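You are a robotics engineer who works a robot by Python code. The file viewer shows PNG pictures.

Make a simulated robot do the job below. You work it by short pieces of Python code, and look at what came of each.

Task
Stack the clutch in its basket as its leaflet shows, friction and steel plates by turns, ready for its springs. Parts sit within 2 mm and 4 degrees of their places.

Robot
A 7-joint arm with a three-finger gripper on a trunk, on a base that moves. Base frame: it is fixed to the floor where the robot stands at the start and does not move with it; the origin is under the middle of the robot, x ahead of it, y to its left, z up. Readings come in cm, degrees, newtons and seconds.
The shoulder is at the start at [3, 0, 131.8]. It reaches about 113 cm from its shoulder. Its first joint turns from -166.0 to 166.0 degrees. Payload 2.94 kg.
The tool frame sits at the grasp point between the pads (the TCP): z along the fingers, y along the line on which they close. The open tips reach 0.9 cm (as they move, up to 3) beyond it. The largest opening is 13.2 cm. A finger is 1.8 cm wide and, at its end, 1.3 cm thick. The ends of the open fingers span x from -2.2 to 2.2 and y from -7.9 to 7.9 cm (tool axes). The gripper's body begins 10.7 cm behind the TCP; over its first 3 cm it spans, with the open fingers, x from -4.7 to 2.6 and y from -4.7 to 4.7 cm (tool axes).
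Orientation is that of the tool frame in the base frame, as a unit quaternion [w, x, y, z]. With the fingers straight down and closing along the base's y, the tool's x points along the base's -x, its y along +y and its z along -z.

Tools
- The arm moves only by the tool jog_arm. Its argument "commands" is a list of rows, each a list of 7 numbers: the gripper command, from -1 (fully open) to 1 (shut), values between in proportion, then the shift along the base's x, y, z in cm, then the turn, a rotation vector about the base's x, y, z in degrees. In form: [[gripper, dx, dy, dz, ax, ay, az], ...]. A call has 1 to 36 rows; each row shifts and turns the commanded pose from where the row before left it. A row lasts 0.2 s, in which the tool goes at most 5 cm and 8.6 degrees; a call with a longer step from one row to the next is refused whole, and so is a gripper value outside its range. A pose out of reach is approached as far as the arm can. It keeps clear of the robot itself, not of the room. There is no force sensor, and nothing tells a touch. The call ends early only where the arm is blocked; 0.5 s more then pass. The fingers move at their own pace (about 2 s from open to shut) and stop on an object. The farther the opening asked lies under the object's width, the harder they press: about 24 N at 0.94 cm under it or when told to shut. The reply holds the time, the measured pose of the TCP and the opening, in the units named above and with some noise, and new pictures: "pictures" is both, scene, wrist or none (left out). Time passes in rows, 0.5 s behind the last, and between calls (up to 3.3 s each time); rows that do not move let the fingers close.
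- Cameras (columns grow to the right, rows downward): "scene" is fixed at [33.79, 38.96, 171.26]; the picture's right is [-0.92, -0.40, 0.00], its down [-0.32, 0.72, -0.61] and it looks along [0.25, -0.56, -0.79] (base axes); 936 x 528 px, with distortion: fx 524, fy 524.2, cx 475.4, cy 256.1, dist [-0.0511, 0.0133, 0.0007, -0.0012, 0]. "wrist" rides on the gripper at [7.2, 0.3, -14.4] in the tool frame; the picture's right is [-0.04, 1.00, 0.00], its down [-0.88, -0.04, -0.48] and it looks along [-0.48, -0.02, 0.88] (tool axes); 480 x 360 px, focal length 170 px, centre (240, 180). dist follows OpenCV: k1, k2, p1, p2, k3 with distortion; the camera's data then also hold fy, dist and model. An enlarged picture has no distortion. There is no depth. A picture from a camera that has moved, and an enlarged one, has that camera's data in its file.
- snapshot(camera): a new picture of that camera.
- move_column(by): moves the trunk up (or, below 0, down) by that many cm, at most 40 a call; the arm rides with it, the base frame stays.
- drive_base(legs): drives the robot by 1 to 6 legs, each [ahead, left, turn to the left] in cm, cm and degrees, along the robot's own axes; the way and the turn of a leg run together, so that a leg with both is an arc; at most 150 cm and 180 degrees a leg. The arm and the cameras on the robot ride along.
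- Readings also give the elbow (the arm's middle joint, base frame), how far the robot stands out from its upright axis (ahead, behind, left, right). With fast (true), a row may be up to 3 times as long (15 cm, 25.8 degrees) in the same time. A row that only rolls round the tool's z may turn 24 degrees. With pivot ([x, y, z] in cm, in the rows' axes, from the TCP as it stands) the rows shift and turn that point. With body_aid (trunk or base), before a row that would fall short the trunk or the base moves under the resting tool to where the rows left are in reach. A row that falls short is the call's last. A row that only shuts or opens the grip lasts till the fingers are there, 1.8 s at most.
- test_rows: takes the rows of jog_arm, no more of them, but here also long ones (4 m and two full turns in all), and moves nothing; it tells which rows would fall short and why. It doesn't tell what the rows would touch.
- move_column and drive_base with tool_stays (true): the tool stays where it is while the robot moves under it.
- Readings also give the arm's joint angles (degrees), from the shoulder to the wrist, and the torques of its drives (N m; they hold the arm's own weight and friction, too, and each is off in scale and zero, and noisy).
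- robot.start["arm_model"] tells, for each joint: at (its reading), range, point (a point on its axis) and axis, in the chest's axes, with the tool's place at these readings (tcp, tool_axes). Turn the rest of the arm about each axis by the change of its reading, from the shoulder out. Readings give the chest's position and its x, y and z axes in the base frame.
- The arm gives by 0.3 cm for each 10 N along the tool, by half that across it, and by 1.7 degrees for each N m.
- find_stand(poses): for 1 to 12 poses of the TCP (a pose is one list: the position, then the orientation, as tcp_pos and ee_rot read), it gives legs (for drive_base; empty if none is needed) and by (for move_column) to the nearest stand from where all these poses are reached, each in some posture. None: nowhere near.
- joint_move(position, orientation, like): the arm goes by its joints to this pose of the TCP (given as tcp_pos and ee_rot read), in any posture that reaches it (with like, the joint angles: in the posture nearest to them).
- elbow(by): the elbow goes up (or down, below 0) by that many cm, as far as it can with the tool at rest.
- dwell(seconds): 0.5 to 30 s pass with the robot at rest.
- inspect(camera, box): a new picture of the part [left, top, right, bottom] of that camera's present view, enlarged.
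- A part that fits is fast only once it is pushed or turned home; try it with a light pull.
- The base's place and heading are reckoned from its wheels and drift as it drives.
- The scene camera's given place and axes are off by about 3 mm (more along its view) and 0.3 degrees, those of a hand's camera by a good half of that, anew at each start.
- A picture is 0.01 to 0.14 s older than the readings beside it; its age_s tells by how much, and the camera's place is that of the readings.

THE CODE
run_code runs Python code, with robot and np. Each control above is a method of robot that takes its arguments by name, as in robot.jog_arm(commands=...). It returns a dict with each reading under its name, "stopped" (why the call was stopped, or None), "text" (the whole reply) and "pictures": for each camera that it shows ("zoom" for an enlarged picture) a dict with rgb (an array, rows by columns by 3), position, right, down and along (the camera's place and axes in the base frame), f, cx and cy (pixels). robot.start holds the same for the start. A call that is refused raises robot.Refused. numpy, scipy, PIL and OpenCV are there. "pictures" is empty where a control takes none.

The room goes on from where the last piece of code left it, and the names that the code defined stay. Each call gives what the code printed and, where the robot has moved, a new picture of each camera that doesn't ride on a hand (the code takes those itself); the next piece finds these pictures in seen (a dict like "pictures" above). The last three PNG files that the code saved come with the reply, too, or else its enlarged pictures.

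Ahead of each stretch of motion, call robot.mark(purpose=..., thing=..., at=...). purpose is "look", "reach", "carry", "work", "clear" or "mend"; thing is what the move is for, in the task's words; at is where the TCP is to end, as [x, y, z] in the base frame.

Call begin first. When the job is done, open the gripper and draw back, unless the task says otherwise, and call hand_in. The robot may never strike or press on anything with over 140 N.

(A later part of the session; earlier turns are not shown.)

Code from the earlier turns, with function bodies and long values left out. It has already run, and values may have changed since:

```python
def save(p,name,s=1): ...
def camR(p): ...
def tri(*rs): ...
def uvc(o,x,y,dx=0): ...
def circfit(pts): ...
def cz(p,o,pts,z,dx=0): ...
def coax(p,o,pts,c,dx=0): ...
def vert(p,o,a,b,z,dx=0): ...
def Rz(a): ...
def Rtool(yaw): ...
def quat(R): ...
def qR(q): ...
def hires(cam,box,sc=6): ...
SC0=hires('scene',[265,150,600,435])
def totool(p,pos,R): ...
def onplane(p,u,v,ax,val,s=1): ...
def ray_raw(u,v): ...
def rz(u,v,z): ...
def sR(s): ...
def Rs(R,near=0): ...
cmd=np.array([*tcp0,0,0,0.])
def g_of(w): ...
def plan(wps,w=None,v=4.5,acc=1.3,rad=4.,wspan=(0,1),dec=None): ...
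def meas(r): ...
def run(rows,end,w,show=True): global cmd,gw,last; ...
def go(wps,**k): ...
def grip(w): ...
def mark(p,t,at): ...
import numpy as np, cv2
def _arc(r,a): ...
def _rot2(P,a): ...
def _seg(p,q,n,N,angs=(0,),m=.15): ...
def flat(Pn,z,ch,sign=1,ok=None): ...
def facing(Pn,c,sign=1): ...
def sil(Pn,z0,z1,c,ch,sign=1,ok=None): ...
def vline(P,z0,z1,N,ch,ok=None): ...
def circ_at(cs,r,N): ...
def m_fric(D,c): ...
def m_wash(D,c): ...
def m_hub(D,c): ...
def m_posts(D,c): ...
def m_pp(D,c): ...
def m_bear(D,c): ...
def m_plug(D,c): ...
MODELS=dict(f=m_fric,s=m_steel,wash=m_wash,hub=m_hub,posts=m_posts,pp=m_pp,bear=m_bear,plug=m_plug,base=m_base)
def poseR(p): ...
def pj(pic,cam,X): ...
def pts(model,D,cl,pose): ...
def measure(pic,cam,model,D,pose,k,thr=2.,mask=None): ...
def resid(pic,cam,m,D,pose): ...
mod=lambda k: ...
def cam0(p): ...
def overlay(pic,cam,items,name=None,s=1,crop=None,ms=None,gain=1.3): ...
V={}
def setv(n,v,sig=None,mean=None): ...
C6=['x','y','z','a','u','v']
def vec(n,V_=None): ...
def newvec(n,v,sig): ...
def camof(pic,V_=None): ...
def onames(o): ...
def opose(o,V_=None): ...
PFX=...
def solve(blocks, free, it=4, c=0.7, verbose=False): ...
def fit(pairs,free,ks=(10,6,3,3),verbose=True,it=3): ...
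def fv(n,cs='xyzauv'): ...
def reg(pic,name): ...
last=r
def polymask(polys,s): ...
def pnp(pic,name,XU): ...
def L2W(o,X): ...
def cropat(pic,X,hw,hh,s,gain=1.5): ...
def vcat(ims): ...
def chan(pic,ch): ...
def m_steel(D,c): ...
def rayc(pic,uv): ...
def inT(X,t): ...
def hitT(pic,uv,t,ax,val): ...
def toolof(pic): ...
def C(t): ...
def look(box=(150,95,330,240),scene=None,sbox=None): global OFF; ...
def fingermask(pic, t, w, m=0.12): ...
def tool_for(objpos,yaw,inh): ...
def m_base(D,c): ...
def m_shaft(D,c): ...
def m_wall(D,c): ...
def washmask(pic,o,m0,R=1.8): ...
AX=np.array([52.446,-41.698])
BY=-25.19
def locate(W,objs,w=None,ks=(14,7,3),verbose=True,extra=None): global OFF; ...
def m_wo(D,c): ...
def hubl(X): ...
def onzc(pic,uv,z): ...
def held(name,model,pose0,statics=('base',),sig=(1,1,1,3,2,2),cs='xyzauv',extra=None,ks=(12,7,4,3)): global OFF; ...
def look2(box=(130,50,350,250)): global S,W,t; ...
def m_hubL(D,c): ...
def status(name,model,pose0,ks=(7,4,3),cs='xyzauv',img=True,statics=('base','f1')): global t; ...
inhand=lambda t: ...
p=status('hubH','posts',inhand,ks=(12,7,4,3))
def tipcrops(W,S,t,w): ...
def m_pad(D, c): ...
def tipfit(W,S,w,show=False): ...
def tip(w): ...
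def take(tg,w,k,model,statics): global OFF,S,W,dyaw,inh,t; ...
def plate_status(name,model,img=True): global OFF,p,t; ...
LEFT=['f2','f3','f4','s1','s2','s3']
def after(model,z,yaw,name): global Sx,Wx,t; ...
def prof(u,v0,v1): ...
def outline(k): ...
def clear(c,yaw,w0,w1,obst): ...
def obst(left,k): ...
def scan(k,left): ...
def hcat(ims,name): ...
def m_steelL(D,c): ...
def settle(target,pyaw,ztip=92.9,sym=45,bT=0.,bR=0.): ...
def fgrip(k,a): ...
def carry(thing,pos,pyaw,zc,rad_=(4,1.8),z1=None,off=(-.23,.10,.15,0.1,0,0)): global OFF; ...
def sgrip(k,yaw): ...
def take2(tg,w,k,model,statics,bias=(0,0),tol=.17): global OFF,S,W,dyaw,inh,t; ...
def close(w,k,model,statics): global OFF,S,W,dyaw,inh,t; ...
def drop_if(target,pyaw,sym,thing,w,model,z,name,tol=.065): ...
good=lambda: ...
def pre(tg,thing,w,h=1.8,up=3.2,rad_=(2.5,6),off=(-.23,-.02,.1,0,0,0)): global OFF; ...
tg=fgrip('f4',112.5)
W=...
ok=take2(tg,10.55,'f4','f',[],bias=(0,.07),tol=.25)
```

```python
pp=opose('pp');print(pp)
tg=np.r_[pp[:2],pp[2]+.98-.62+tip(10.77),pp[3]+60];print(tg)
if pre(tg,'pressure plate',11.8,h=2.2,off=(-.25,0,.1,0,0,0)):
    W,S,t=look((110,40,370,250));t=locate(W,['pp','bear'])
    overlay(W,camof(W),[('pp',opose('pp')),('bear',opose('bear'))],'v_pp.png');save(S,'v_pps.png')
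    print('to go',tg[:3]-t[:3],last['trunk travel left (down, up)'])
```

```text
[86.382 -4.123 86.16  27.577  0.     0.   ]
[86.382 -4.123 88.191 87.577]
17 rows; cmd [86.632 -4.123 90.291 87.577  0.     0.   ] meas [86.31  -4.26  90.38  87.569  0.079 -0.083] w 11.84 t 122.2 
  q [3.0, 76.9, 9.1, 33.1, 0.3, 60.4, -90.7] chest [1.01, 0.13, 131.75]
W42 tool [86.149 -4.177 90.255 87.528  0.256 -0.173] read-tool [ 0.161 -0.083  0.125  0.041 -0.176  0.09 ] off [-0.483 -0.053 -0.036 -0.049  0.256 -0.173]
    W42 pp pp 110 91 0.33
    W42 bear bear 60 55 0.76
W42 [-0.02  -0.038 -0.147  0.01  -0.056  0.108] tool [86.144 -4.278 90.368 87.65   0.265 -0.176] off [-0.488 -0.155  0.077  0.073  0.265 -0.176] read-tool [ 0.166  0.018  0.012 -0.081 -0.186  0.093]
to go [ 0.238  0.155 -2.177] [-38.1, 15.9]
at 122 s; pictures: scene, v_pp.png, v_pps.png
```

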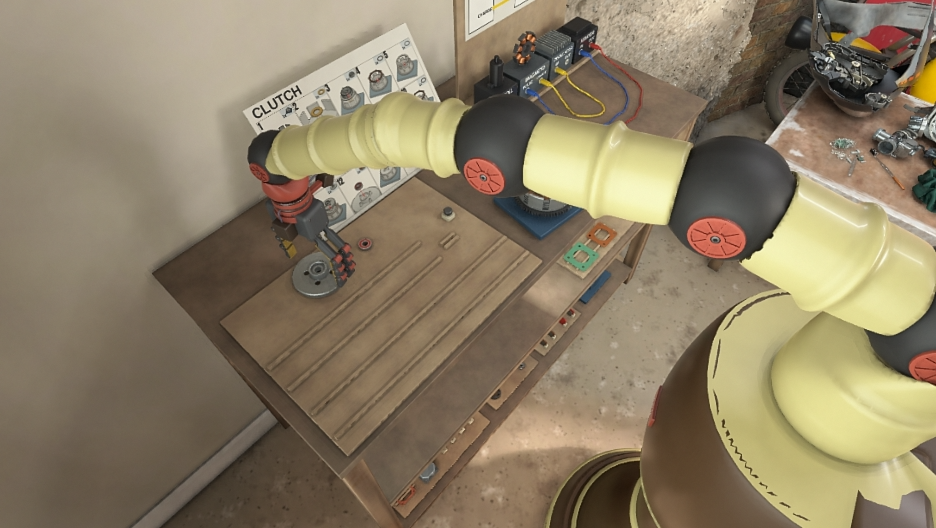

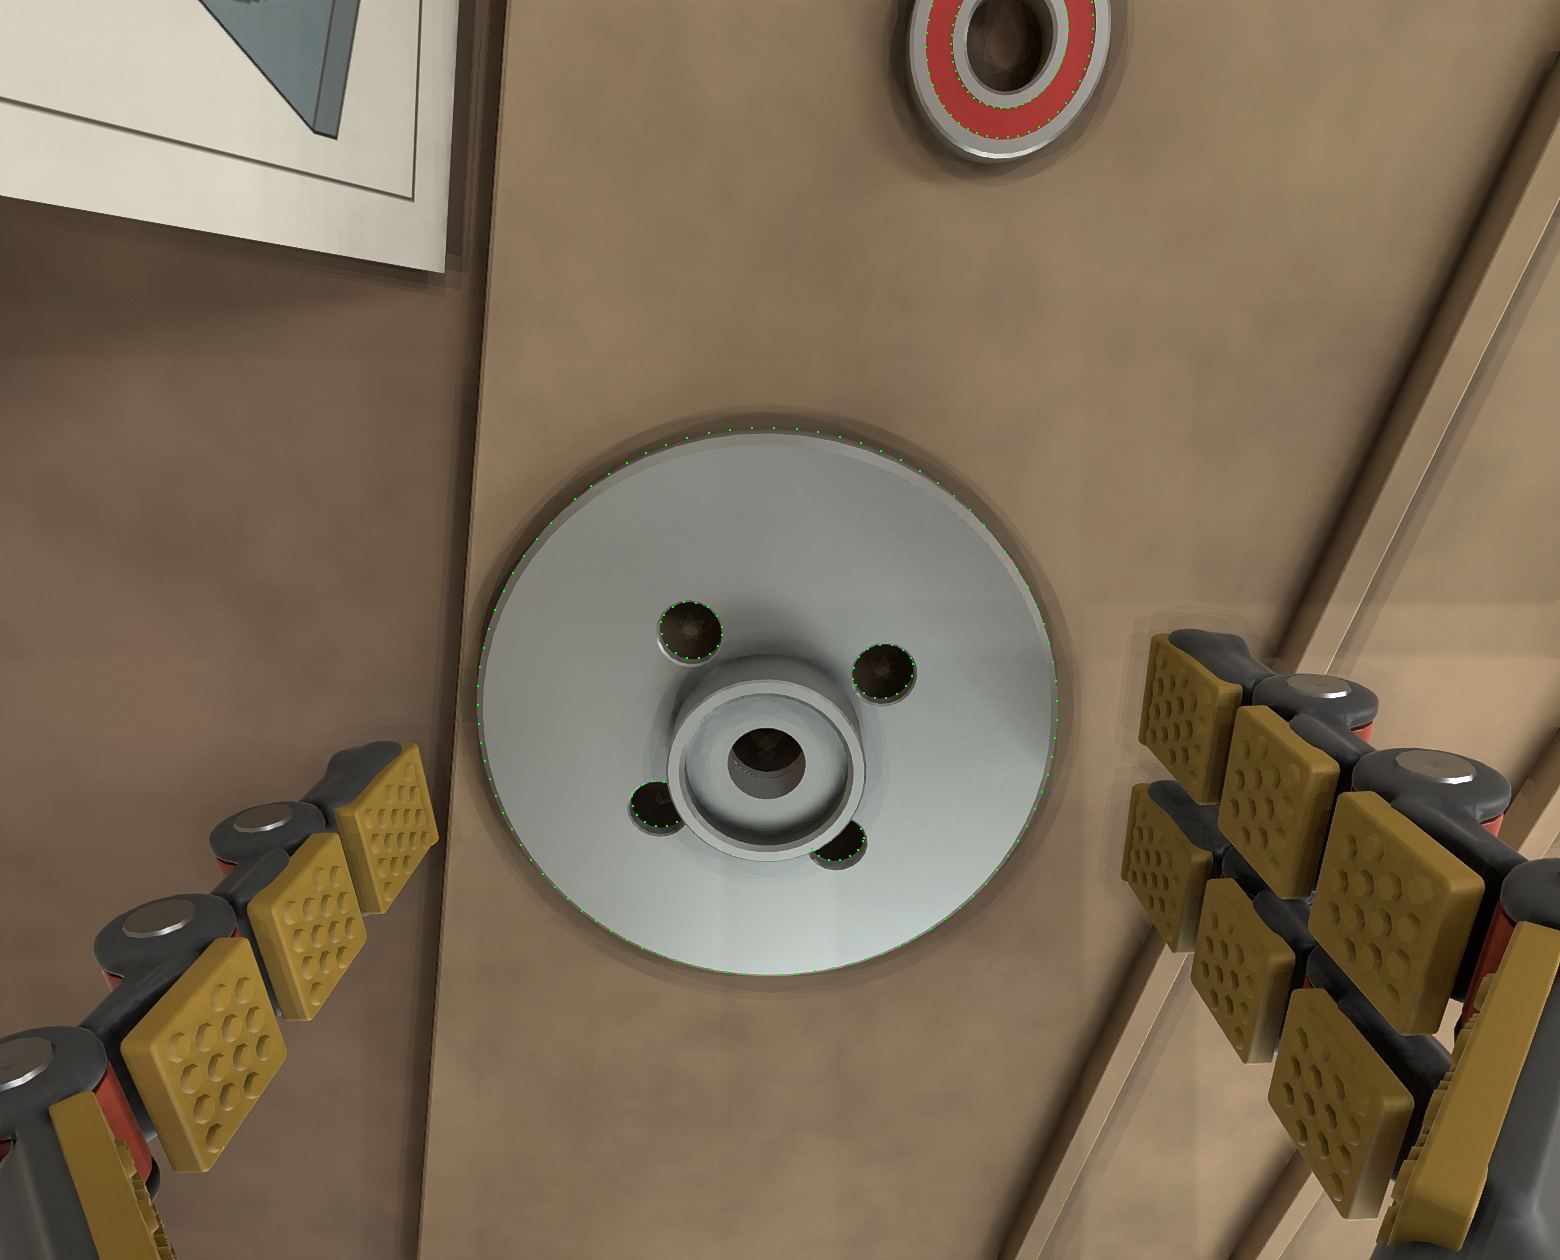

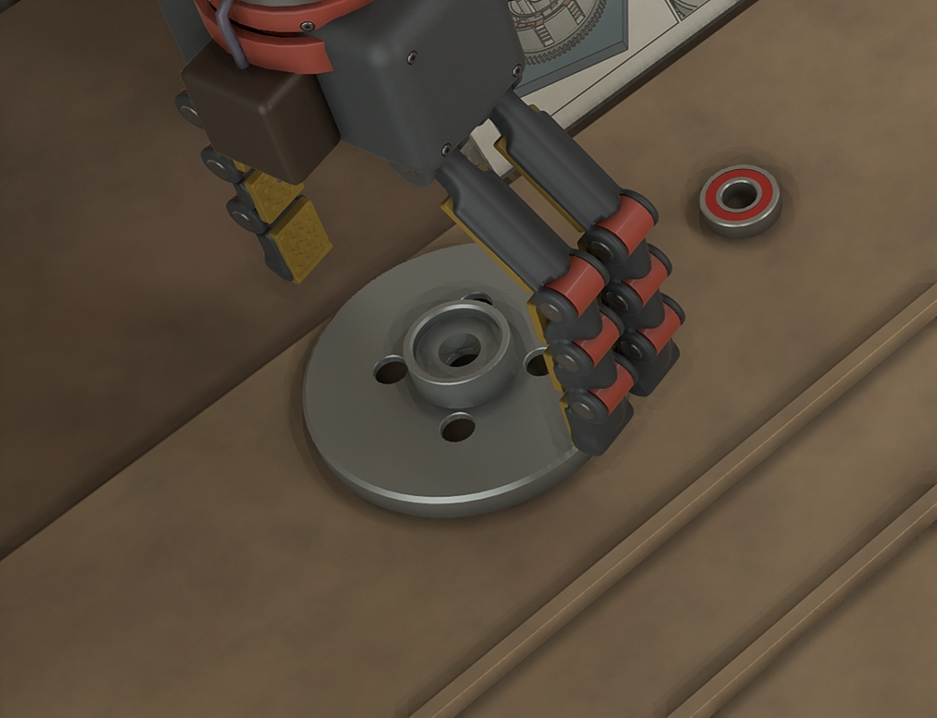

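```python
i1,oo1=cropat(W42,L2W('pp',[0,0,1.8]),150,150,3,1.2);i2,oo2=cropat(SC0,L2W('pp',[0,0,1.8]),90,90,5);hcat([i1,i2],'');print(oo1,oo2)
i1,oo3=cropat(W6,L2W('bear',[0,0,.5]),60,60,6,1.2);i2,oo4=cropat(SC0,L2W('bear',[0,0,.5]),50,50,7);hcat([i1,i2],'');print(oo3,oo4)
```

```text
(np.int64(617), np.int64(611), 3) (np.int64(239), np.int64(624), 5)
(np.int64(417), np.int64(957), 6) (np.int64(558), np.int64(513), 7)
at 122 s; pictures: v032.png, v033.png
```

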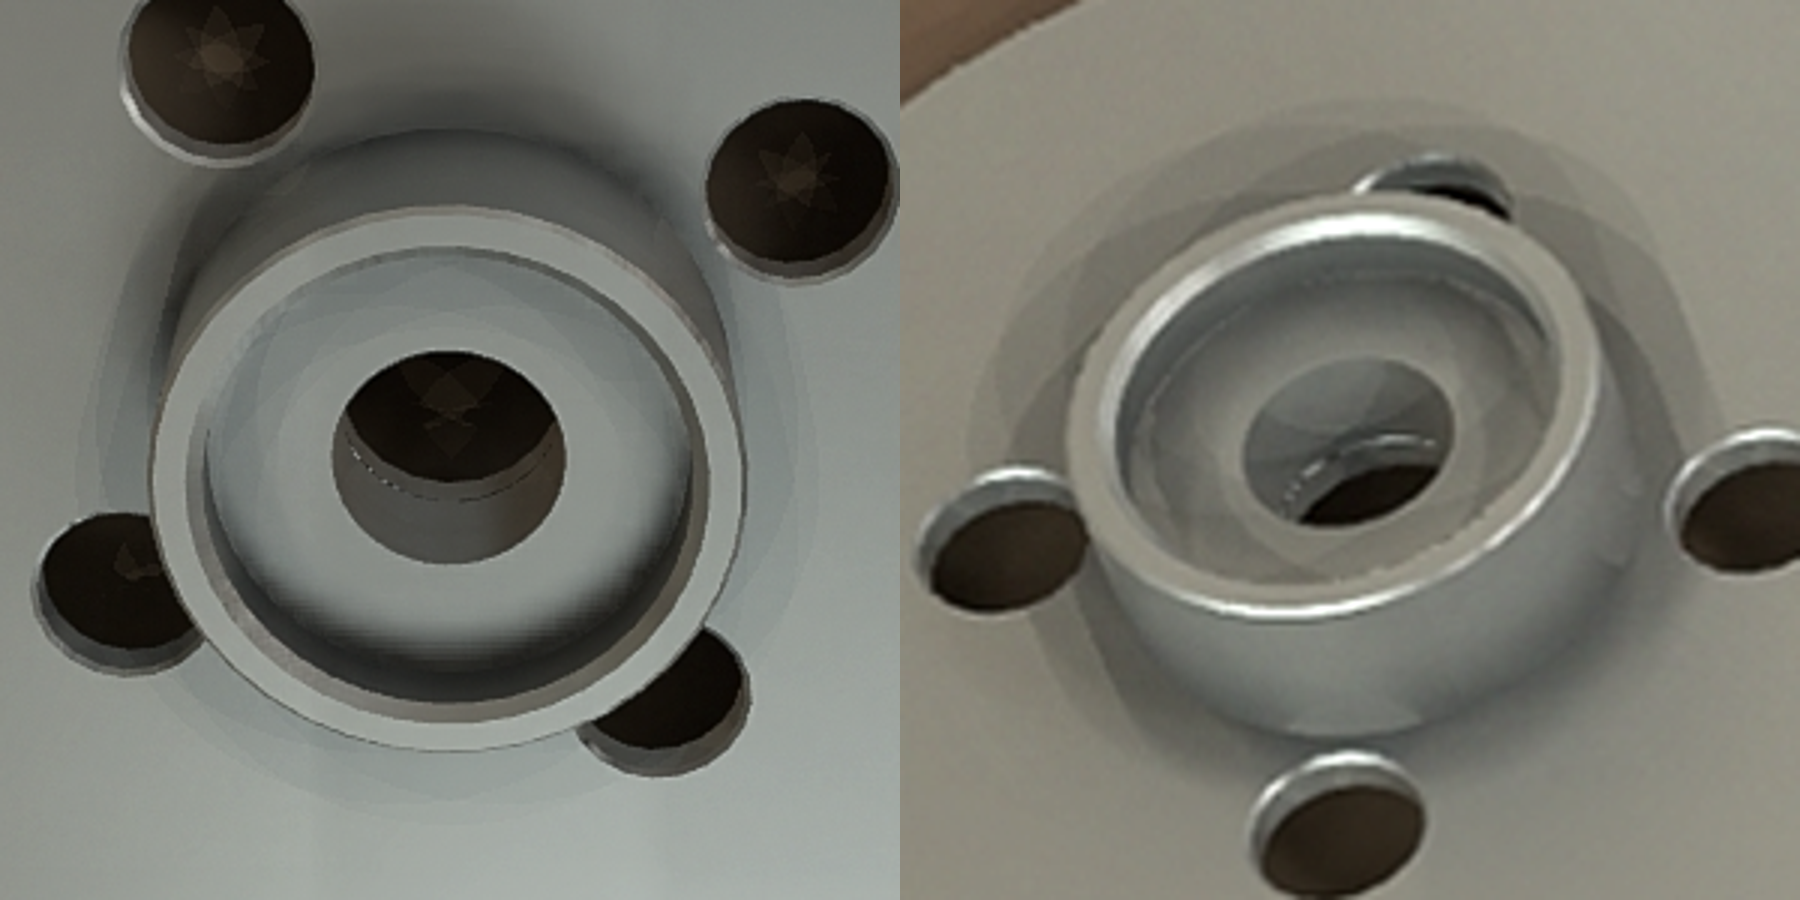

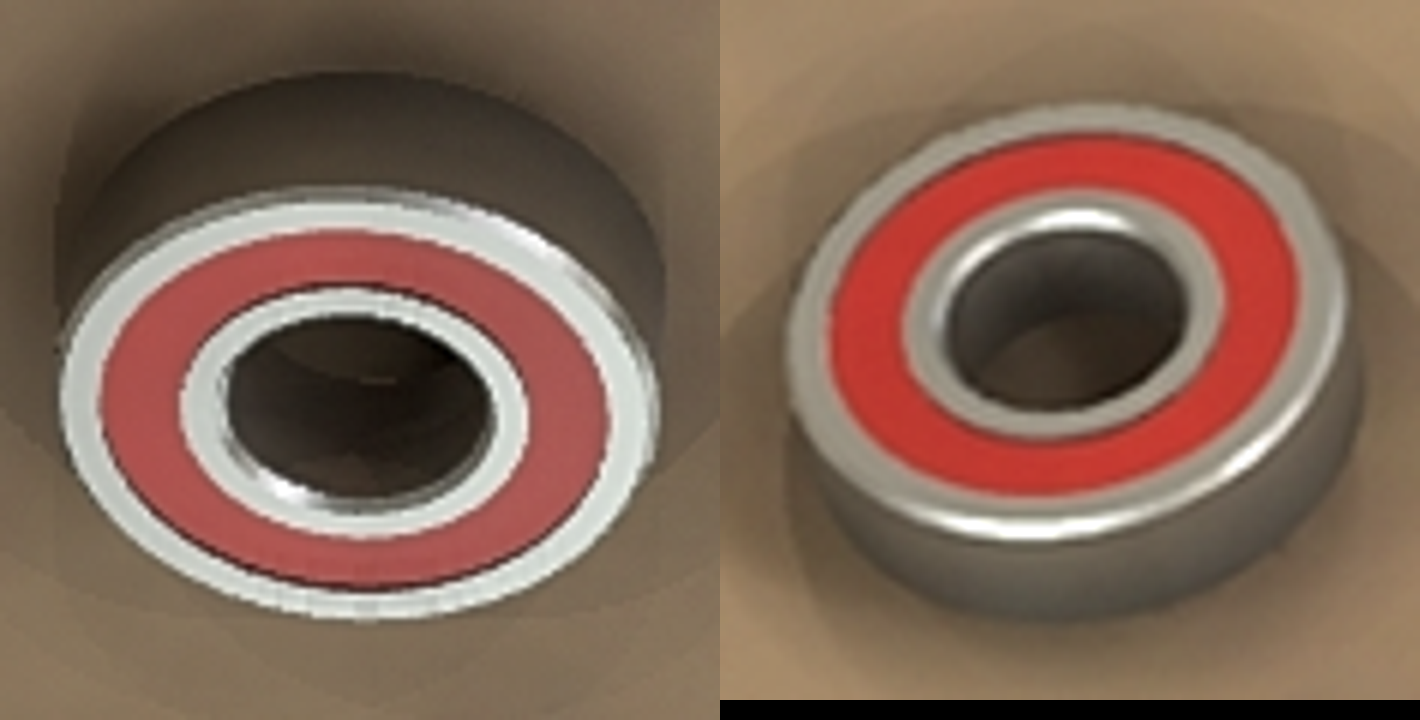

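```python
def m_seat(D,c):
    a=np.arange(48)*7.5
    return [flat(_arc(D['p_rc'],a),D['p_zc'],'-L',-1),flat(_arc(D['p_rs'],a),D['p_zb'],'aL',-1)]
def m_pp(D,c,holes=True):
    Pn=_arc(D['p_R'],np.arange(90)*4)
    E=[sil(Pn,D['p_z0'],D['p_z1'],c,'+RB') if c[2]>40 else flat(Pn,D['p_z1'],'+ST')]
    Pn=circ_at(_arc(D['h_Rp'],np.arange(4)*90)[0],D['p_rh'],16)
    ok=np.min([np.linalg.norm(Pn[0]+(c[:2]-Pn[0])*h/c[2],axis=1) for h in(.3,.9,1.5)],0)>1.8
    E.append(sil(Pn,D['p_h0'],D['p_h1'],c,'-L',-1,ok&holes))
    Es=m_seat(D,c)
    if c[2]>40:Es[1]['ok'][:]=False
    return E+Es
MODELS.update(pp=m_pp,seat=m_seat)
for k,v in dict(p_rc=.65,p_zc=1.9,p_rs=1.53,p_zb=2.4).items():setv(k,v,.3)
X,e=tri(rayc(W42,uvc(oo1,449,457)),rayc(SC0,uvc(oo2,1350,445,900)));print('hole',X-opose('pp')[:3],e);V['p_zc']=X[2]-V['tray.z']
print(circfit([onzc(W42,uvc(oo1,*a),X[2]) for a in[(331,457),(449,350),(567,457),(449,564)]]))
X,e=tri(rayc(W42,uvc(oo1,448,485)),rayc(SC0,uvc(oo2,1335,398,900)));print('boss top',X-opose('pp')[:3],e);V['p_zb']=X[2]-V['tray.z']
print(circfit([onzc(W42,uvc(oo1,*a),X[2]) for a in[(186,485),(448,246),(710,485),(448,722)]]),circfit([onzc(W42,uvc(oo1,*a),X[2]-.1) for a in[(205,480),(693,480),(448,703),(280,640),(620,638)]]))
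m42=fingermask(W42,t,11.84)
prs=[(W42,'pp','pp',m42),(W42,'bear','bear',m42),(SC0,'pp','pp'),(S42,'pp','pp',fingermask(S42,t,11.84))]
pd=['p_R','p_z1','p_z0','p_rh','p_h0','p_h1','p_rc','p_zc','p_rs','p_zb']
B,sd=fit(prs,fv('W42')+fv('pp','xya')+pd[1:],ks=(6,4,3));print({k:round(float(V[k]),3) for k in pd},opose('pp'),vec('W42'))
t=toolof(W42);OFF=t-cmd;print(t,OFF)
hcat([overlay(W42,camof(W42),[('pp',opose('pp'))],s=800,crop=True),overlay(SC0,camof(SC0),[('pp',opose('pp'))],s=800,crop=True)],'')
```

```text
hole [ 0.007 -0.005  1.886] [0.005, 0.005]
(array([86.394, -4.113]), np.float64(0.6995362639807526), np.float64(0.003120931659266726))
boss top [ 0.007 -0.041  2.37 ] [0.0, 0.0]
(array([86.393, -4.109]), np.float64(1.521422594277959), np.float64(0.0014386018875419324)) (array([86.393, -4.094]), np.float64(1.425102273912627), np.float64(0.0040656447899148))
    W42 pp pp 219 206 0.1
    W42 bear bear 60 45 0.66
    SC0 pp pp 179 176 0.15
    S42 pp pp 134 134 0.11
{'p_R': 5.379, 'p_z1': 0.826, 'p_z0': -0.012, 'p_rh': 0.557, 'p_h0': 0.689, 'p_h1': 0.947, 'p_rc': 0.691, 'p_zc': 1.889, 'p_rs': 1.517, 'p_zb': 2.385} [86.406 -4.147 86.16  27.637  0.     0.   ] [-0.021 -0.089 -0.1    0.059 -0.011  0.008]
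[86.157 -4.289 90.308 87.54   0.314 -0.172] [-0.475 -0.166  0.017 -0.037  0.314 -0.172]
at 122 s; pictures: v034.png
```

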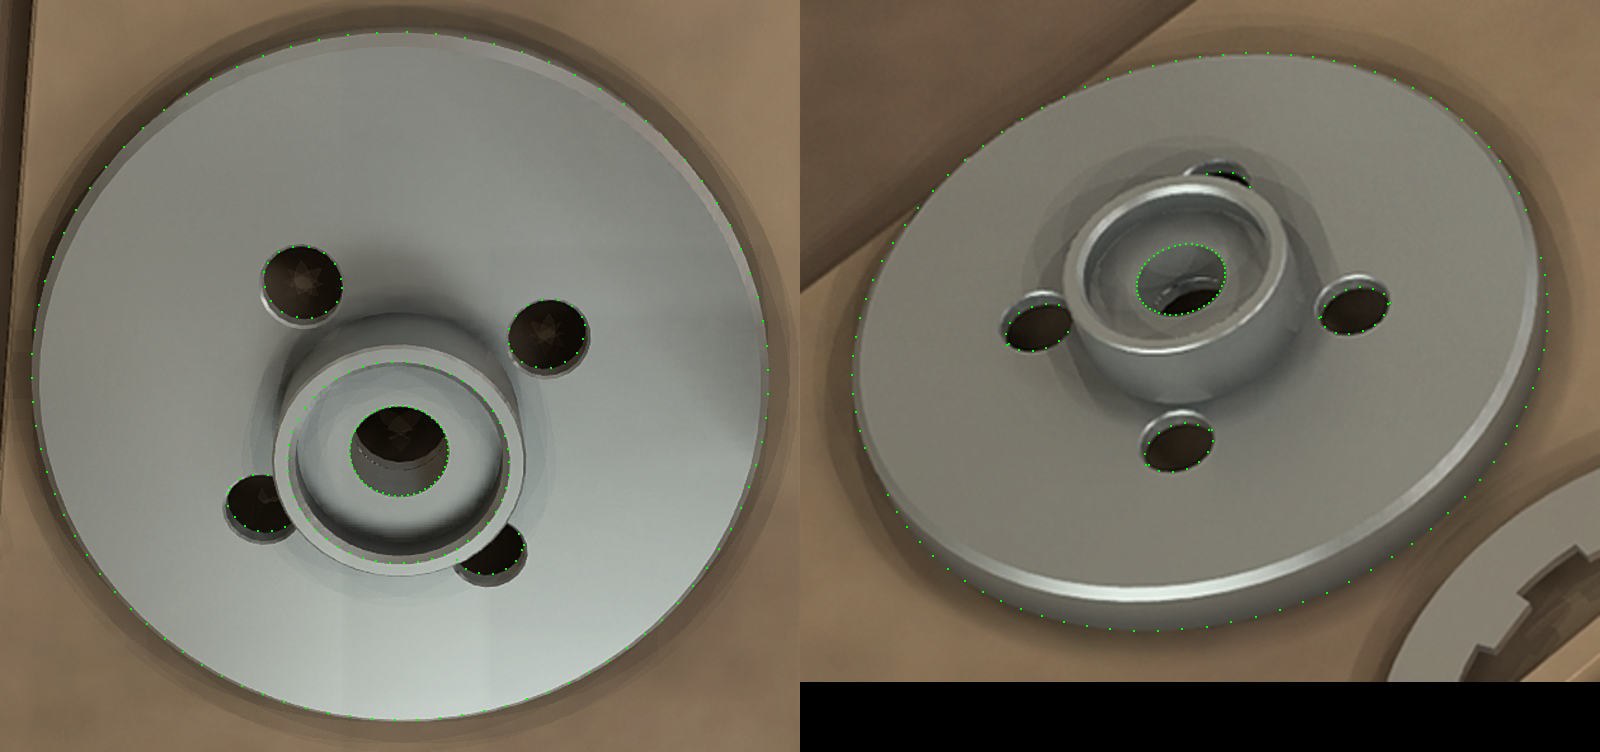

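```python
pp=opose('pp');tg=np.r_[pp[:2],88.19,pp[3]+60]
ok=take2(tg,10.0,'pp','pp',['bear'],bias=(0,-.05))
```

```text
5 rows; cmd [86.881 -4.031 88.173 87.674  0.     0.   ] meas [86.68  -4.01  88.19  87.569  0.162 -0.003] w 11.84 t 123.7 
  q [2.9, 81.1, 7.4, 29.8, 0.3, 61.2, -90.6] chest [1.03, 0.14, 131.75]
Wq [ 0.184  0.061  0.045  0.029 -0.062 -0.013] tool [86.49  -4.15  88.102 87.502  0.241 -0.111] off [-0.39  -0.119 -0.071 -0.172  0.241 -0.111] read-tool [ 0.19   0.14   0.088  0.068 -0.079  0.108]
err in tool axes [ 0.     0.085 -0.088]
1 rows; cmd [86.881 -4.031 88.173 87.674  0.     0.   ] meas [86.65  -4.    88.17  87.893  0.245  0.077] w 10.78 t 124.4 
  q [2.9, 81.4, 7.3, 29.6, 0.2, 61.4, -91.0] chest [1.01, 0.14, 131.75]
W43 tool [86.544 -4.16  87.999 88.008  0.144  0.044] read-tool [ 0.106  0.16   0.171 -0.115  0.101  0.033] off [-0.337 -0.129 -0.174  0.335  0.144  0.044]
    W43 ppG pp 213 206 0.09
    S43 ppG pp 109 109 0.1
tool [86.504 -4.172 88.042 88.011  0.157  0.035] off [-0.377 -0.141 -0.131  0.337  0.157  0.035] 
part [86.489 -4.177 86.112 27.645 -0.096 -0.016] moved [ 0.084 -0.03  -0.048  0.009 -0.096 -0.016] 
in hand [0.01  0.013 1.931] 60.36549530124326 tips below part -0.263
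at 124 s; pictures: scene, v035.png
```

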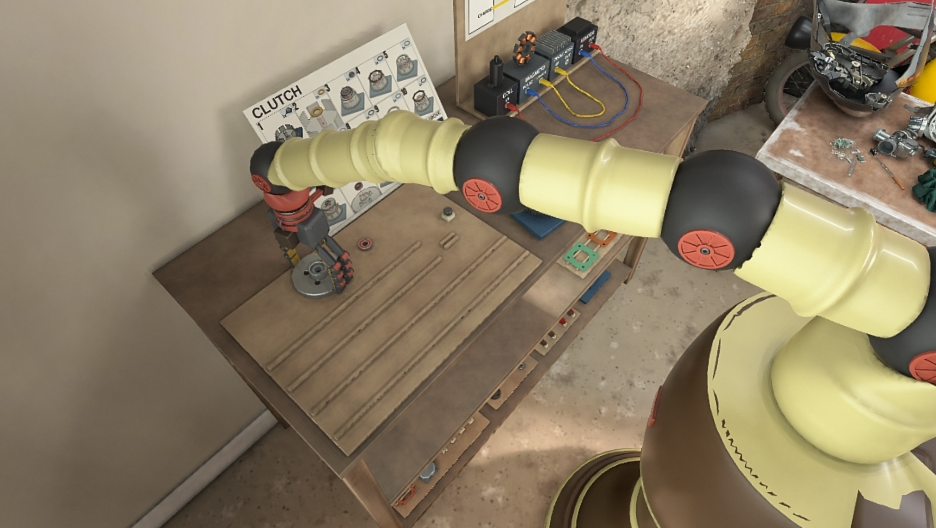

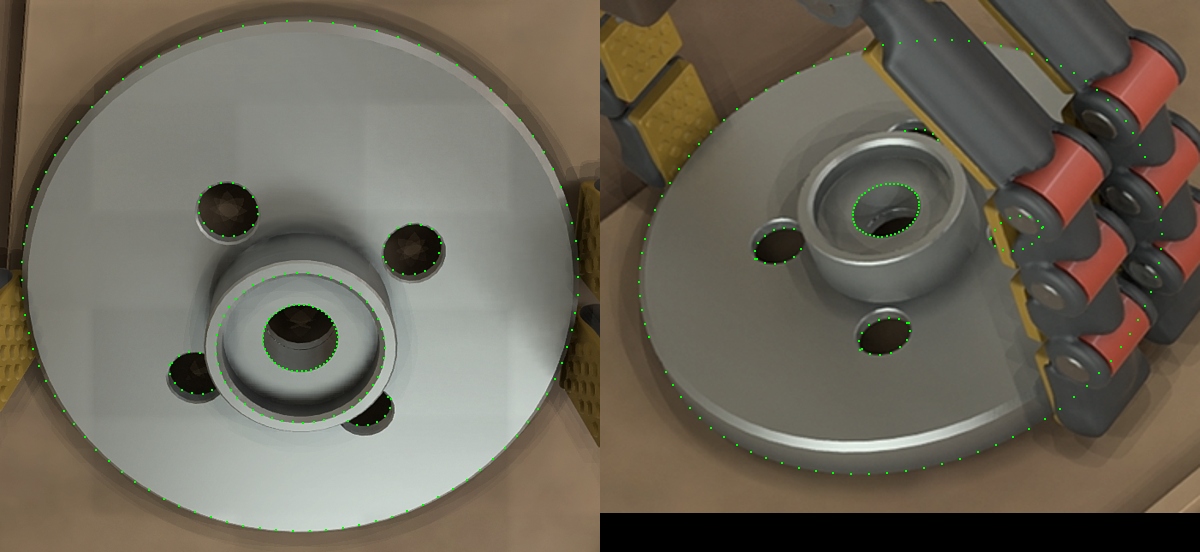

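```python
HC=opose('hubS')[:2].copy();HY=opose('hubS')[3]
def m_ppH(D,c):
    E=m_pp(D,c);E[0]['ch']='aL'
    E[1]['ch']='aL';return E
MODELS['ppH']=m_ppH;PFX['ppH']='p_'
def pp_status():
    global t,p,OFF
    look2((120,45,360,250));t0_=toolof(W);newvec('H',inhand(t0_),[1,1,1,3,3,3])
    mw=fingermask(W,t0_,W['w']);ms=fingermask(S,t0_,W['w'])
    def over(X,uv):
        c=camof(W)[0];q=opose('H');Q=X+(c-X)*((q[2]+.5-X[:,2])/(c[2]-X[:,2]))[:,None]
        return mw(X,uv)|(np.linalg.norm(Q[:,:2]-q[:2],axis=1)<5.8)
    st=[(W,'base','base',over)]
    fit(st,fv(W['name']),ks=(14,7,3),verbose=False)
    for c,v in zip(C6,inhand(toolof(W))):V['H.'+c]=v
    hd=[(W,'H','ppH',mw),(S,'H','ppH',ms)]
    fit(hd,fv('H'),ks=(5,3),verbose=False)
    B,sd=fit(st+hd,fv(W['name'])+fv('H'),ks=(3,3))
    t=toolof(W);p=opose('H');OFF=t-cmd
    print('tool',t,'off',OFF,'\n H',p,'in hand',inT(p[:3],t),round(t[3]-p[3],2),'to axis',AX-p[:2],'to hub',HC-p[:2],'yaw',HY-p[3],'tips z',round(t[2]-tip(W['w']),3))
    hcat([overlay(W,camof(W),[('ppH',p),('posts',opose('hubS'))],s=800,crop=True),overlay(S,camof(S),[('ppH',p)],s=1.9,crop=[220,60,660,480])],'a.png')
if carry('pressure plate',[*HC,93.75],HY,96,rad_=(3,2),z1=90.3,off=(-.28,.04,.02,0.15,0,0)): pp_status()
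```

```text
19 rows; cmd [ 52.752 -41.7    95.661  79.881   0.      0.   ] meas [ 52.54  -41.57   95.68   79.861   0.088   0.074] w 10.78 t 129.3 
  q [40.2, 37.8, 31.1, 74.4, 0.1, 36.6, -120.2] chest [0.68, -0.47, 131.69]
W44 tool [ 52.42  -41.692  95.767  80.055   0.068   0.108] read-tool [ 0.12   0.122 -0.087 -0.195  0.019 -0.035] off [-0.332  0.007  0.106  0.174  0.068  0.108]
    W44 base base 92 92 0.04
    W44 H ppH 197 190 0.11
    S44 H ppH 134 128 0.16
tool [ 52.427 -41.628  95.695  79.971   0.014   0.08 ] off [-0.325  0.071  0.034  0.09   0.014  0.08 ] 
 H [ 52.409 -41.633  93.762  19.588  -0.101   0.07 ] in hand [0.008 0.014 1.933] 60.38 to axis [ 0.037 -0.065] to hub [ 0.048 -0.035] yaw 0.07749680376943502 tips z 94.027
at 129 s; pictures: scene, v036.png
```

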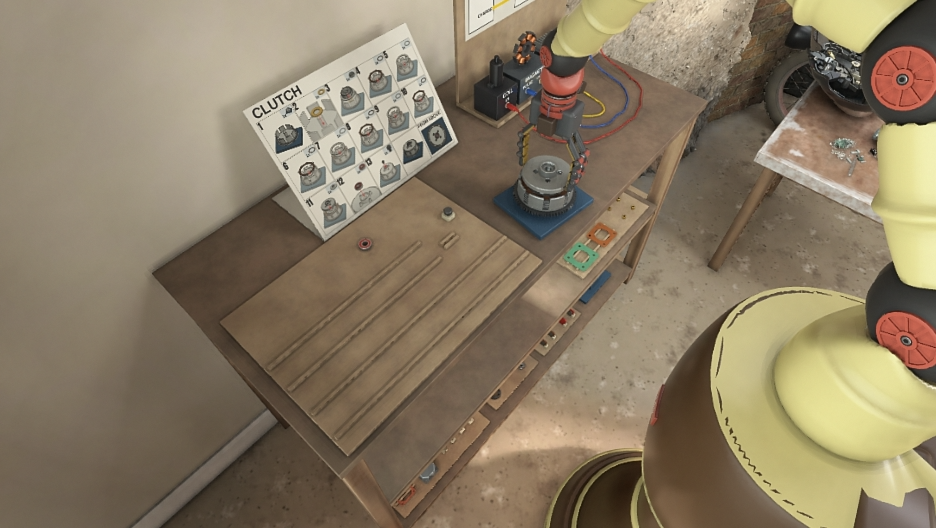

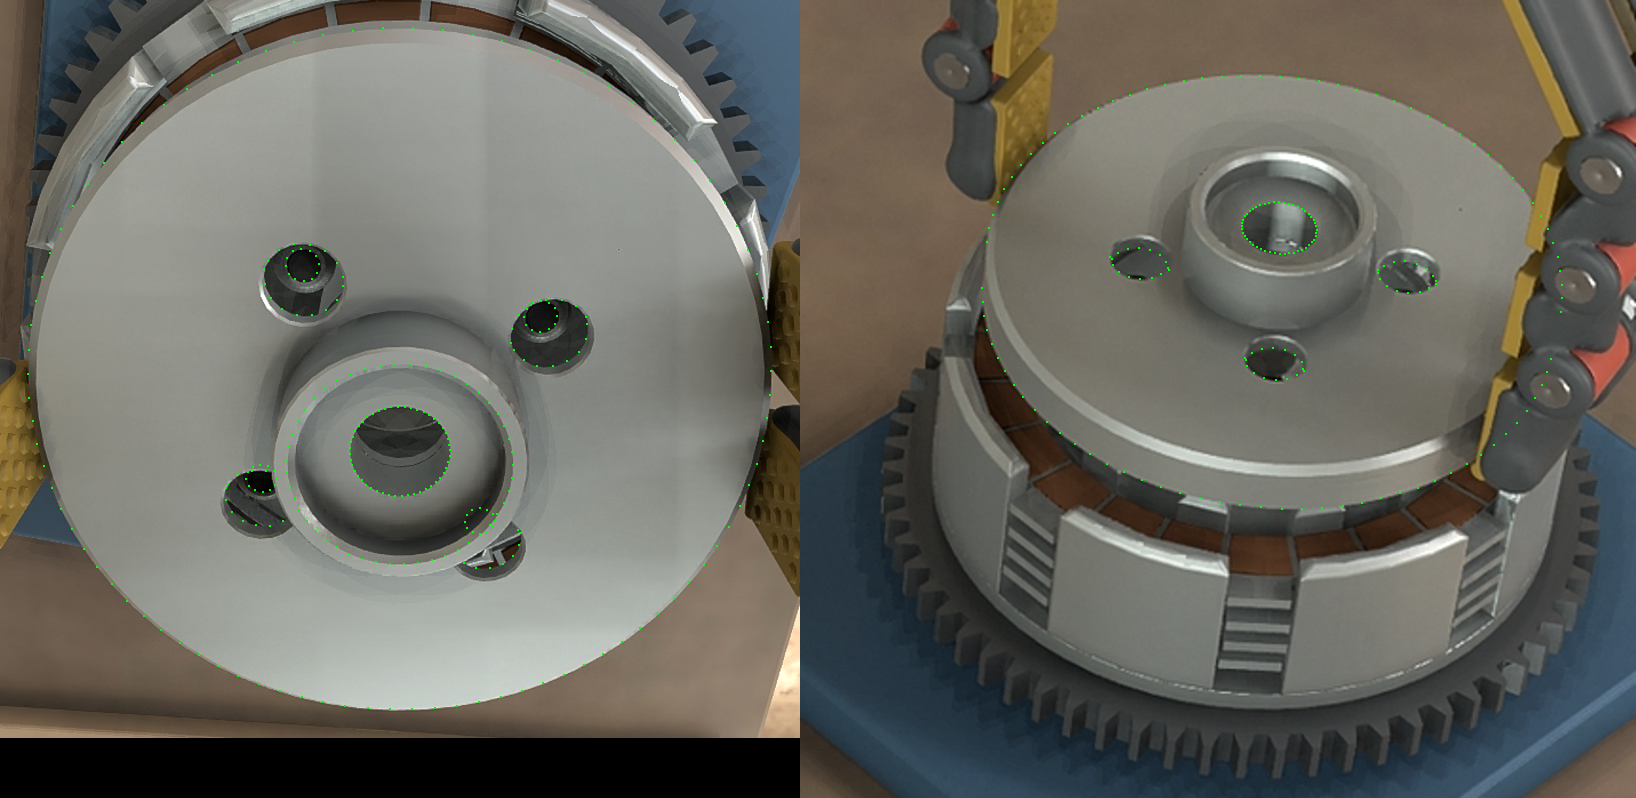

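```python
go([cmd+[.04,-.035,-.3,0,0,0],cmd+[.045,-.04,-1.13,0,0,0]],v=.3,acc=.2,dec=.2,rad=.1)
print(last['joint torques']);pp_status()
```

```text
6 rows; cmd [ 52.797 -41.74   94.531  79.881   0.      0.   ] meas [ 52.54  -41.67   94.68   79.934   0.088   0.074] w 10.78 t 130.8 
  q [40.3, 38.9, 31.3, 73.8, 0.1, 35.8, -120.3] chest [0.67, -0.48, 131.69]
[-1.6, -34.84, -20.39, -9.97, 0.12, 0.13, 0.08]
W45 tool [ 52.422 -41.705  94.569  80.058   0.216  -0.057] read-tool [ 0.118  0.035  0.111 -0.124 -0.128  0.131] off [-0.375  0.034  0.039  0.176  0.216 -0.057]
    W45 base base 90 90 0.04
    W45 H ppH 176 160 0.13
    S45 H ppH 135 128 0.14
tool [ 52.439 -41.693  94.584  79.993   0.05    0.039] off [-0.358  0.046  0.054  0.112  0.05   0.039] 
 H [ 52.423 -41.698  92.65   19.687  -0.072   0.05 ] in hand [0.009 0.014 1.934] 60.31 to axis [ 0.023 -0.   ] to hub [0.034 0.03 ] yaw -0.020911413532591183 tips z 92.917
at 131 s; pictures: scene, v037.png
```

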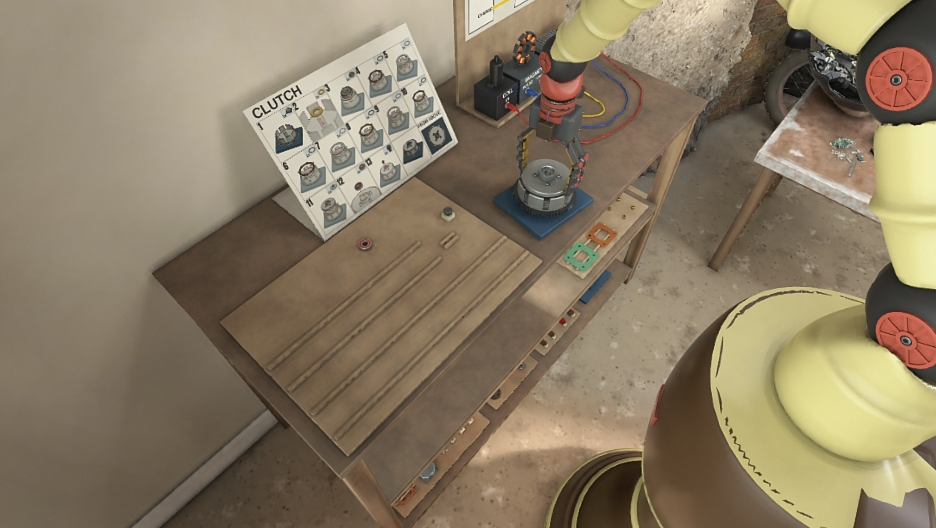

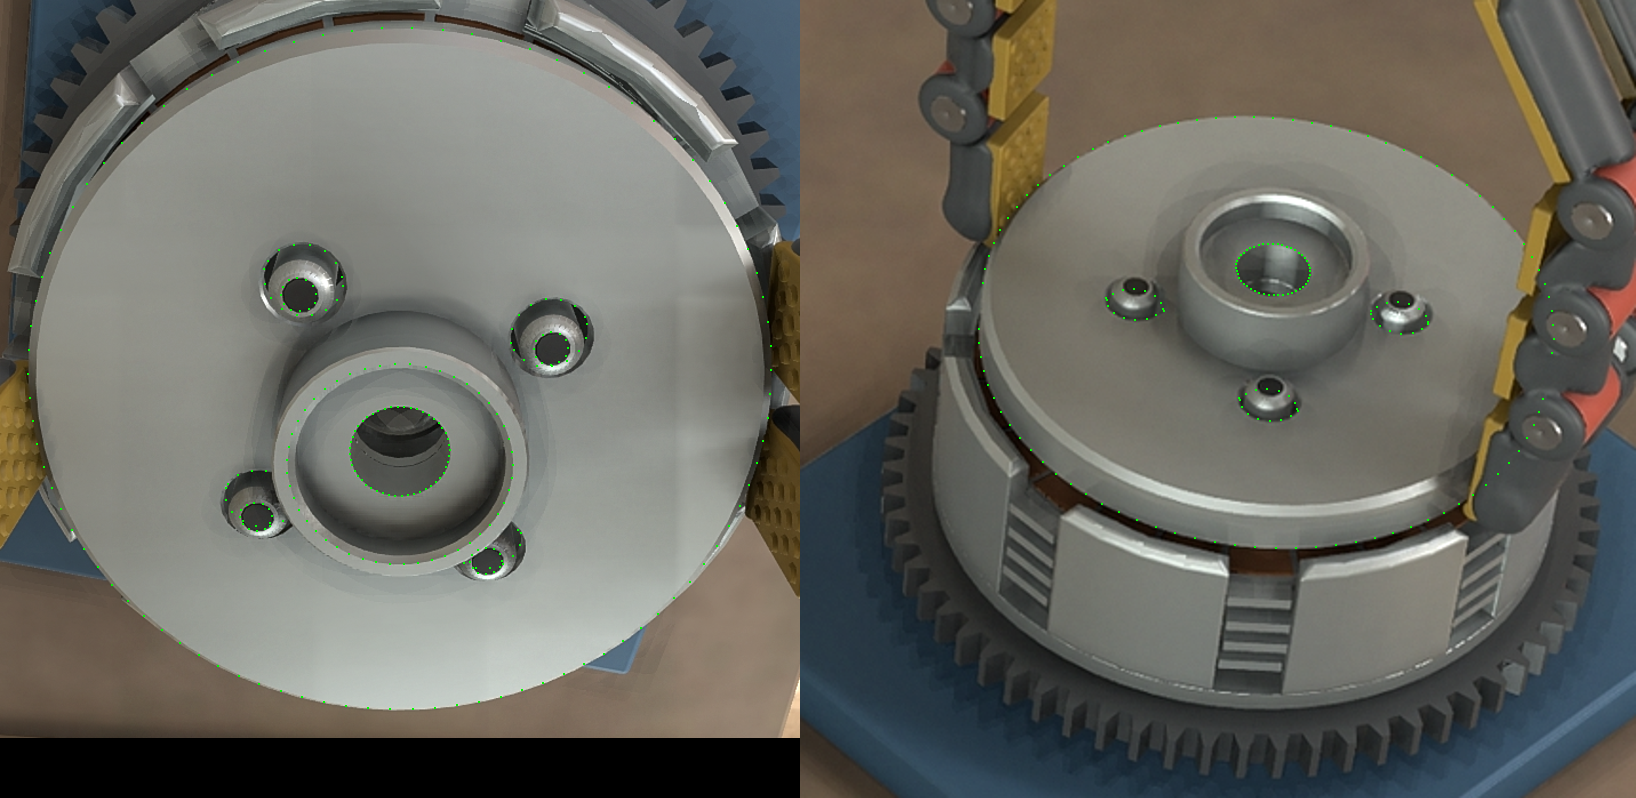

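```python
mark('clear','pressure plate',t);grip(11.8)
def m_ppS(D,c):
    E=m_ppH(D,c);E[1]['ok'][:]=False
    Pn=_arc(D['p_R'],np.arange(90)*4);E[0]=flat(Pn,D['p_z1'],'aL',1,~facing(Pn,c))
    return E
MODELS['ppS']=m_ppS;PFX['ppS']='p_'
Sx=reg(hires('scene',[472,140,622,226]),'Sx');Wx=reg(hires('wrist',[120,45,360,250]),'Wx');t=locate(Wx,['base'],verbose=False)
mw=fingermask(Wx,t,Wx['w']);ms=fingermask(Sx,t,Wx['w'])
fit([(Wx,'hubS','posts',mw),(Sx,'hubS','posts',ms)],fv('hubS','xyza'),ks=(5,3),verbose=False);print('hub',opose('hubS'))
newvec('PP',[*HC,91.95,HY,0,0],[1,1,1,1,2,2])
B,sd=fit([(Wx,'PP','ppS',mw),(Sx,'PP','ppS',ms)],fv('PP','xyzuv'),ks=(6,4,3));print(opose('PP'),AX-opose('PP')[:2])
hcat([overlay(Wx,camof(Wx),[('ppS',opose('PP')),('posts',opose('hubS'))],s=1.1,crop=[390,260,1050,920]),overlay(Sx,camof(Sx),[('ppS',opose('PP'))],s=2,crop=[240,80,660,480])],'')
```

```text
1 rows; cmd [ 52.797 -41.74   94.531  79.881   0.      0.   ] meas [ 52.56  -41.66   94.63   79.934   0.176   0.147] w 11.82 t 131.8 
  q [40.2, 39.0, 31.3, 73.6, 0.2, 36.0, -120.3] chest [0.65, -0.46, 131.69]
Wx [-0.036  0.137 -0.05   0.029 -0.032  0.038] tool [ 52.464 -41.685  94.576  79.979   0.16    0.158] off [-0.333  0.055  0.045  0.097  0.16   0.158] read-tool [ 0.096  0.025  0.054 -0.045  0.016 -0.011]
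hub [ 52.454 -41.672  89.647  19.657   0.      0.   ]
    Wx PP ppS 141 135 0.1
    Sx PP ppS 71 61 0.52
[ 52.492 -41.739  91.991  19.666   0.12    0.061] [-0.046  0.041]
at 132 s; pictures: scene, v038.png
```

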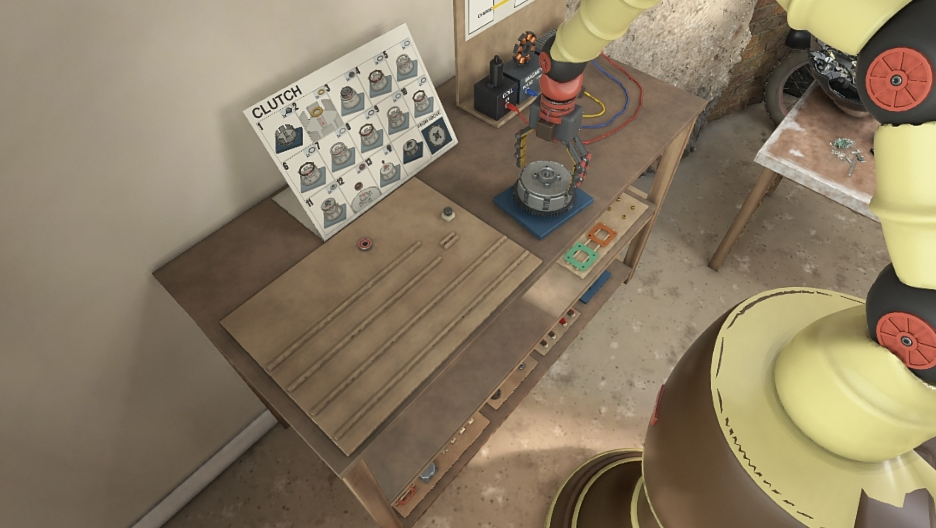

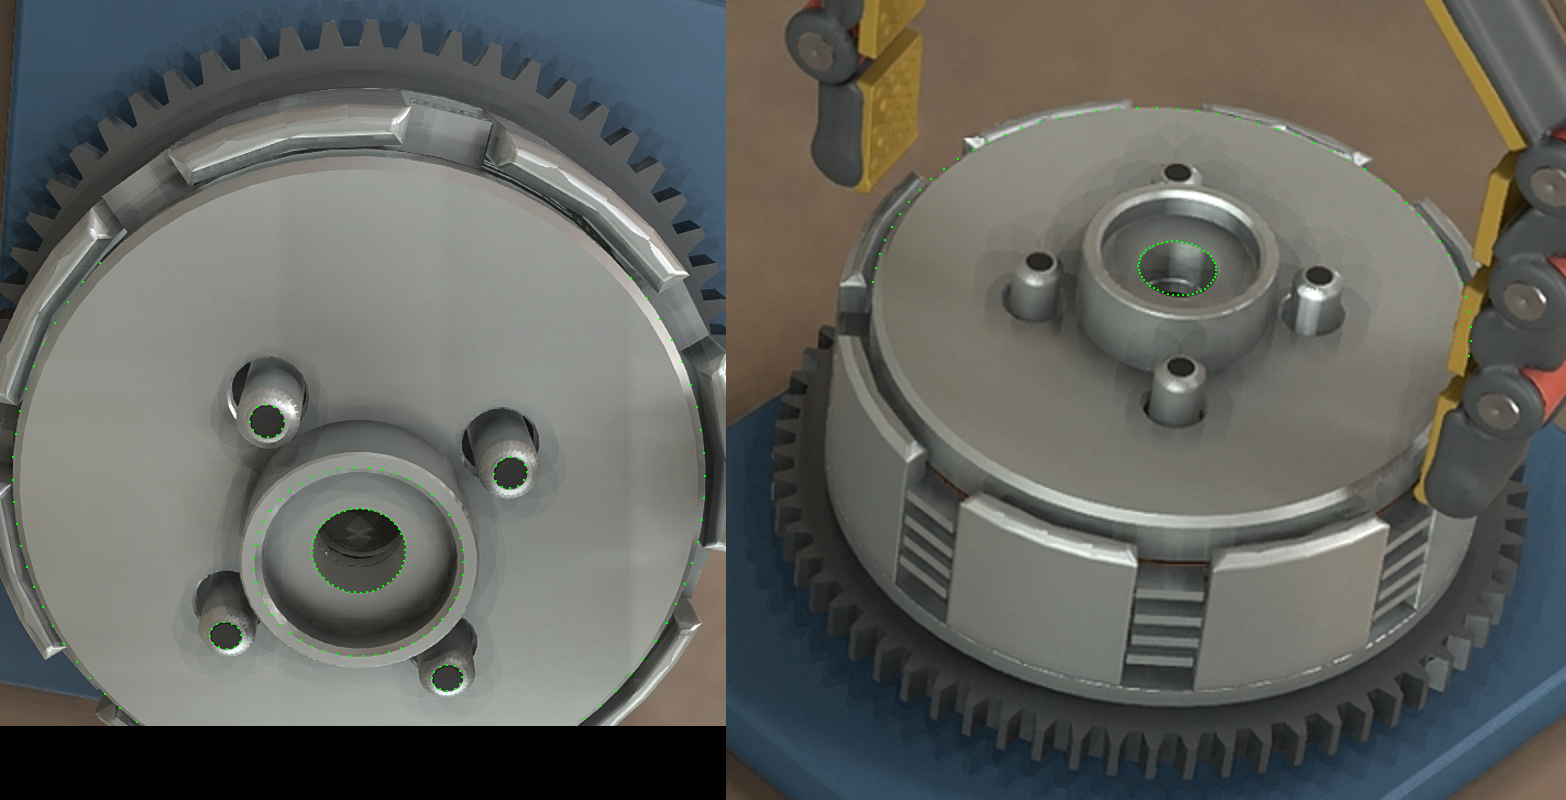

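```python
bp=opose('bear');tg=np.r_[bp[:2],86.88-.34+tip(2.75),92];print(tg)
def pre(tg,thing,w,h=1.8,up=3.2,rad_=(2.5,6),off=(-.23,-.02,.1,0,0,0),wspan=(.2,.7),zmid=None):
    global OFF
    OFF=np.array(off,float);zc=cmd[2]+up
    pl=plan([[cmd[0],cmd[1],zc,cmd[3],0,0],C([tg[0],tg[1],zmid or max(zc-2.5,tg[2]+h+3),tg[3]]),C([tg[0],tg[1],tg[2]+h,tg[3]])],w=w,rad=rad_,wspan=wspan,dec=.8)
    tr=robot.test_rows(commands=pl[0])['text']
    if 'every row' not in tr: print(tr);return False
    mark('reach',thing,tg);run(*pl);return True
if pre(tg,'release bearing',4.0,h=1.6,up=4.3,off=(-.33,-.05,.02,0,0,0),wspan=(.33,.8)):
    W,S,t=look((120,60,360,250))
    t=locate(W,['bear'])
    overlay(W,camof(W),[('bear',opose('bear'))],'v_b.png',s=.7);save(S,'v_bs.png')
    print('to go',tg[:3]-t[:3])
```

```text
[ 82.048 -14.32   89.272  92.   ]
15 rows; cmd [ 82.378 -14.27   90.852  92.      0.      0.   ] meas [ 82.14  -14.43   90.9    91.783   0.      0.   ] w 4.04 t 136.0 
  q [10.4, 68.1, 15.2, 41.6, 0.0, 54.7, -102.2] chest [0.79, -0.24, 131.71]
W46 tool [ 82.246 -14.456  90.811  91.808   0.003   0.078] read-tool [-0.106  0.026  0.089 -0.025 -0.003 -0.078] off [-0.133 -0.186 -0.04  -0.192  0.003  0.078]
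    W46 bear bear 96 96 0.31
W46 [ 0.168  0.02   0.012  0.009 -0.057 -0.006] tool [ 82.062 -14.428  90.811  91.829   0.012   0.132] off [-0.317 -0.158 -0.041 -0.171  0.012  0.132] read-tool [ 0.078 -0.002  0.089 -0.046 -0.012 -0.132]
to go [-0.013  0.108 -1.539]
at 136 s; pictures: scene, v_b.png, v_bs.png
```

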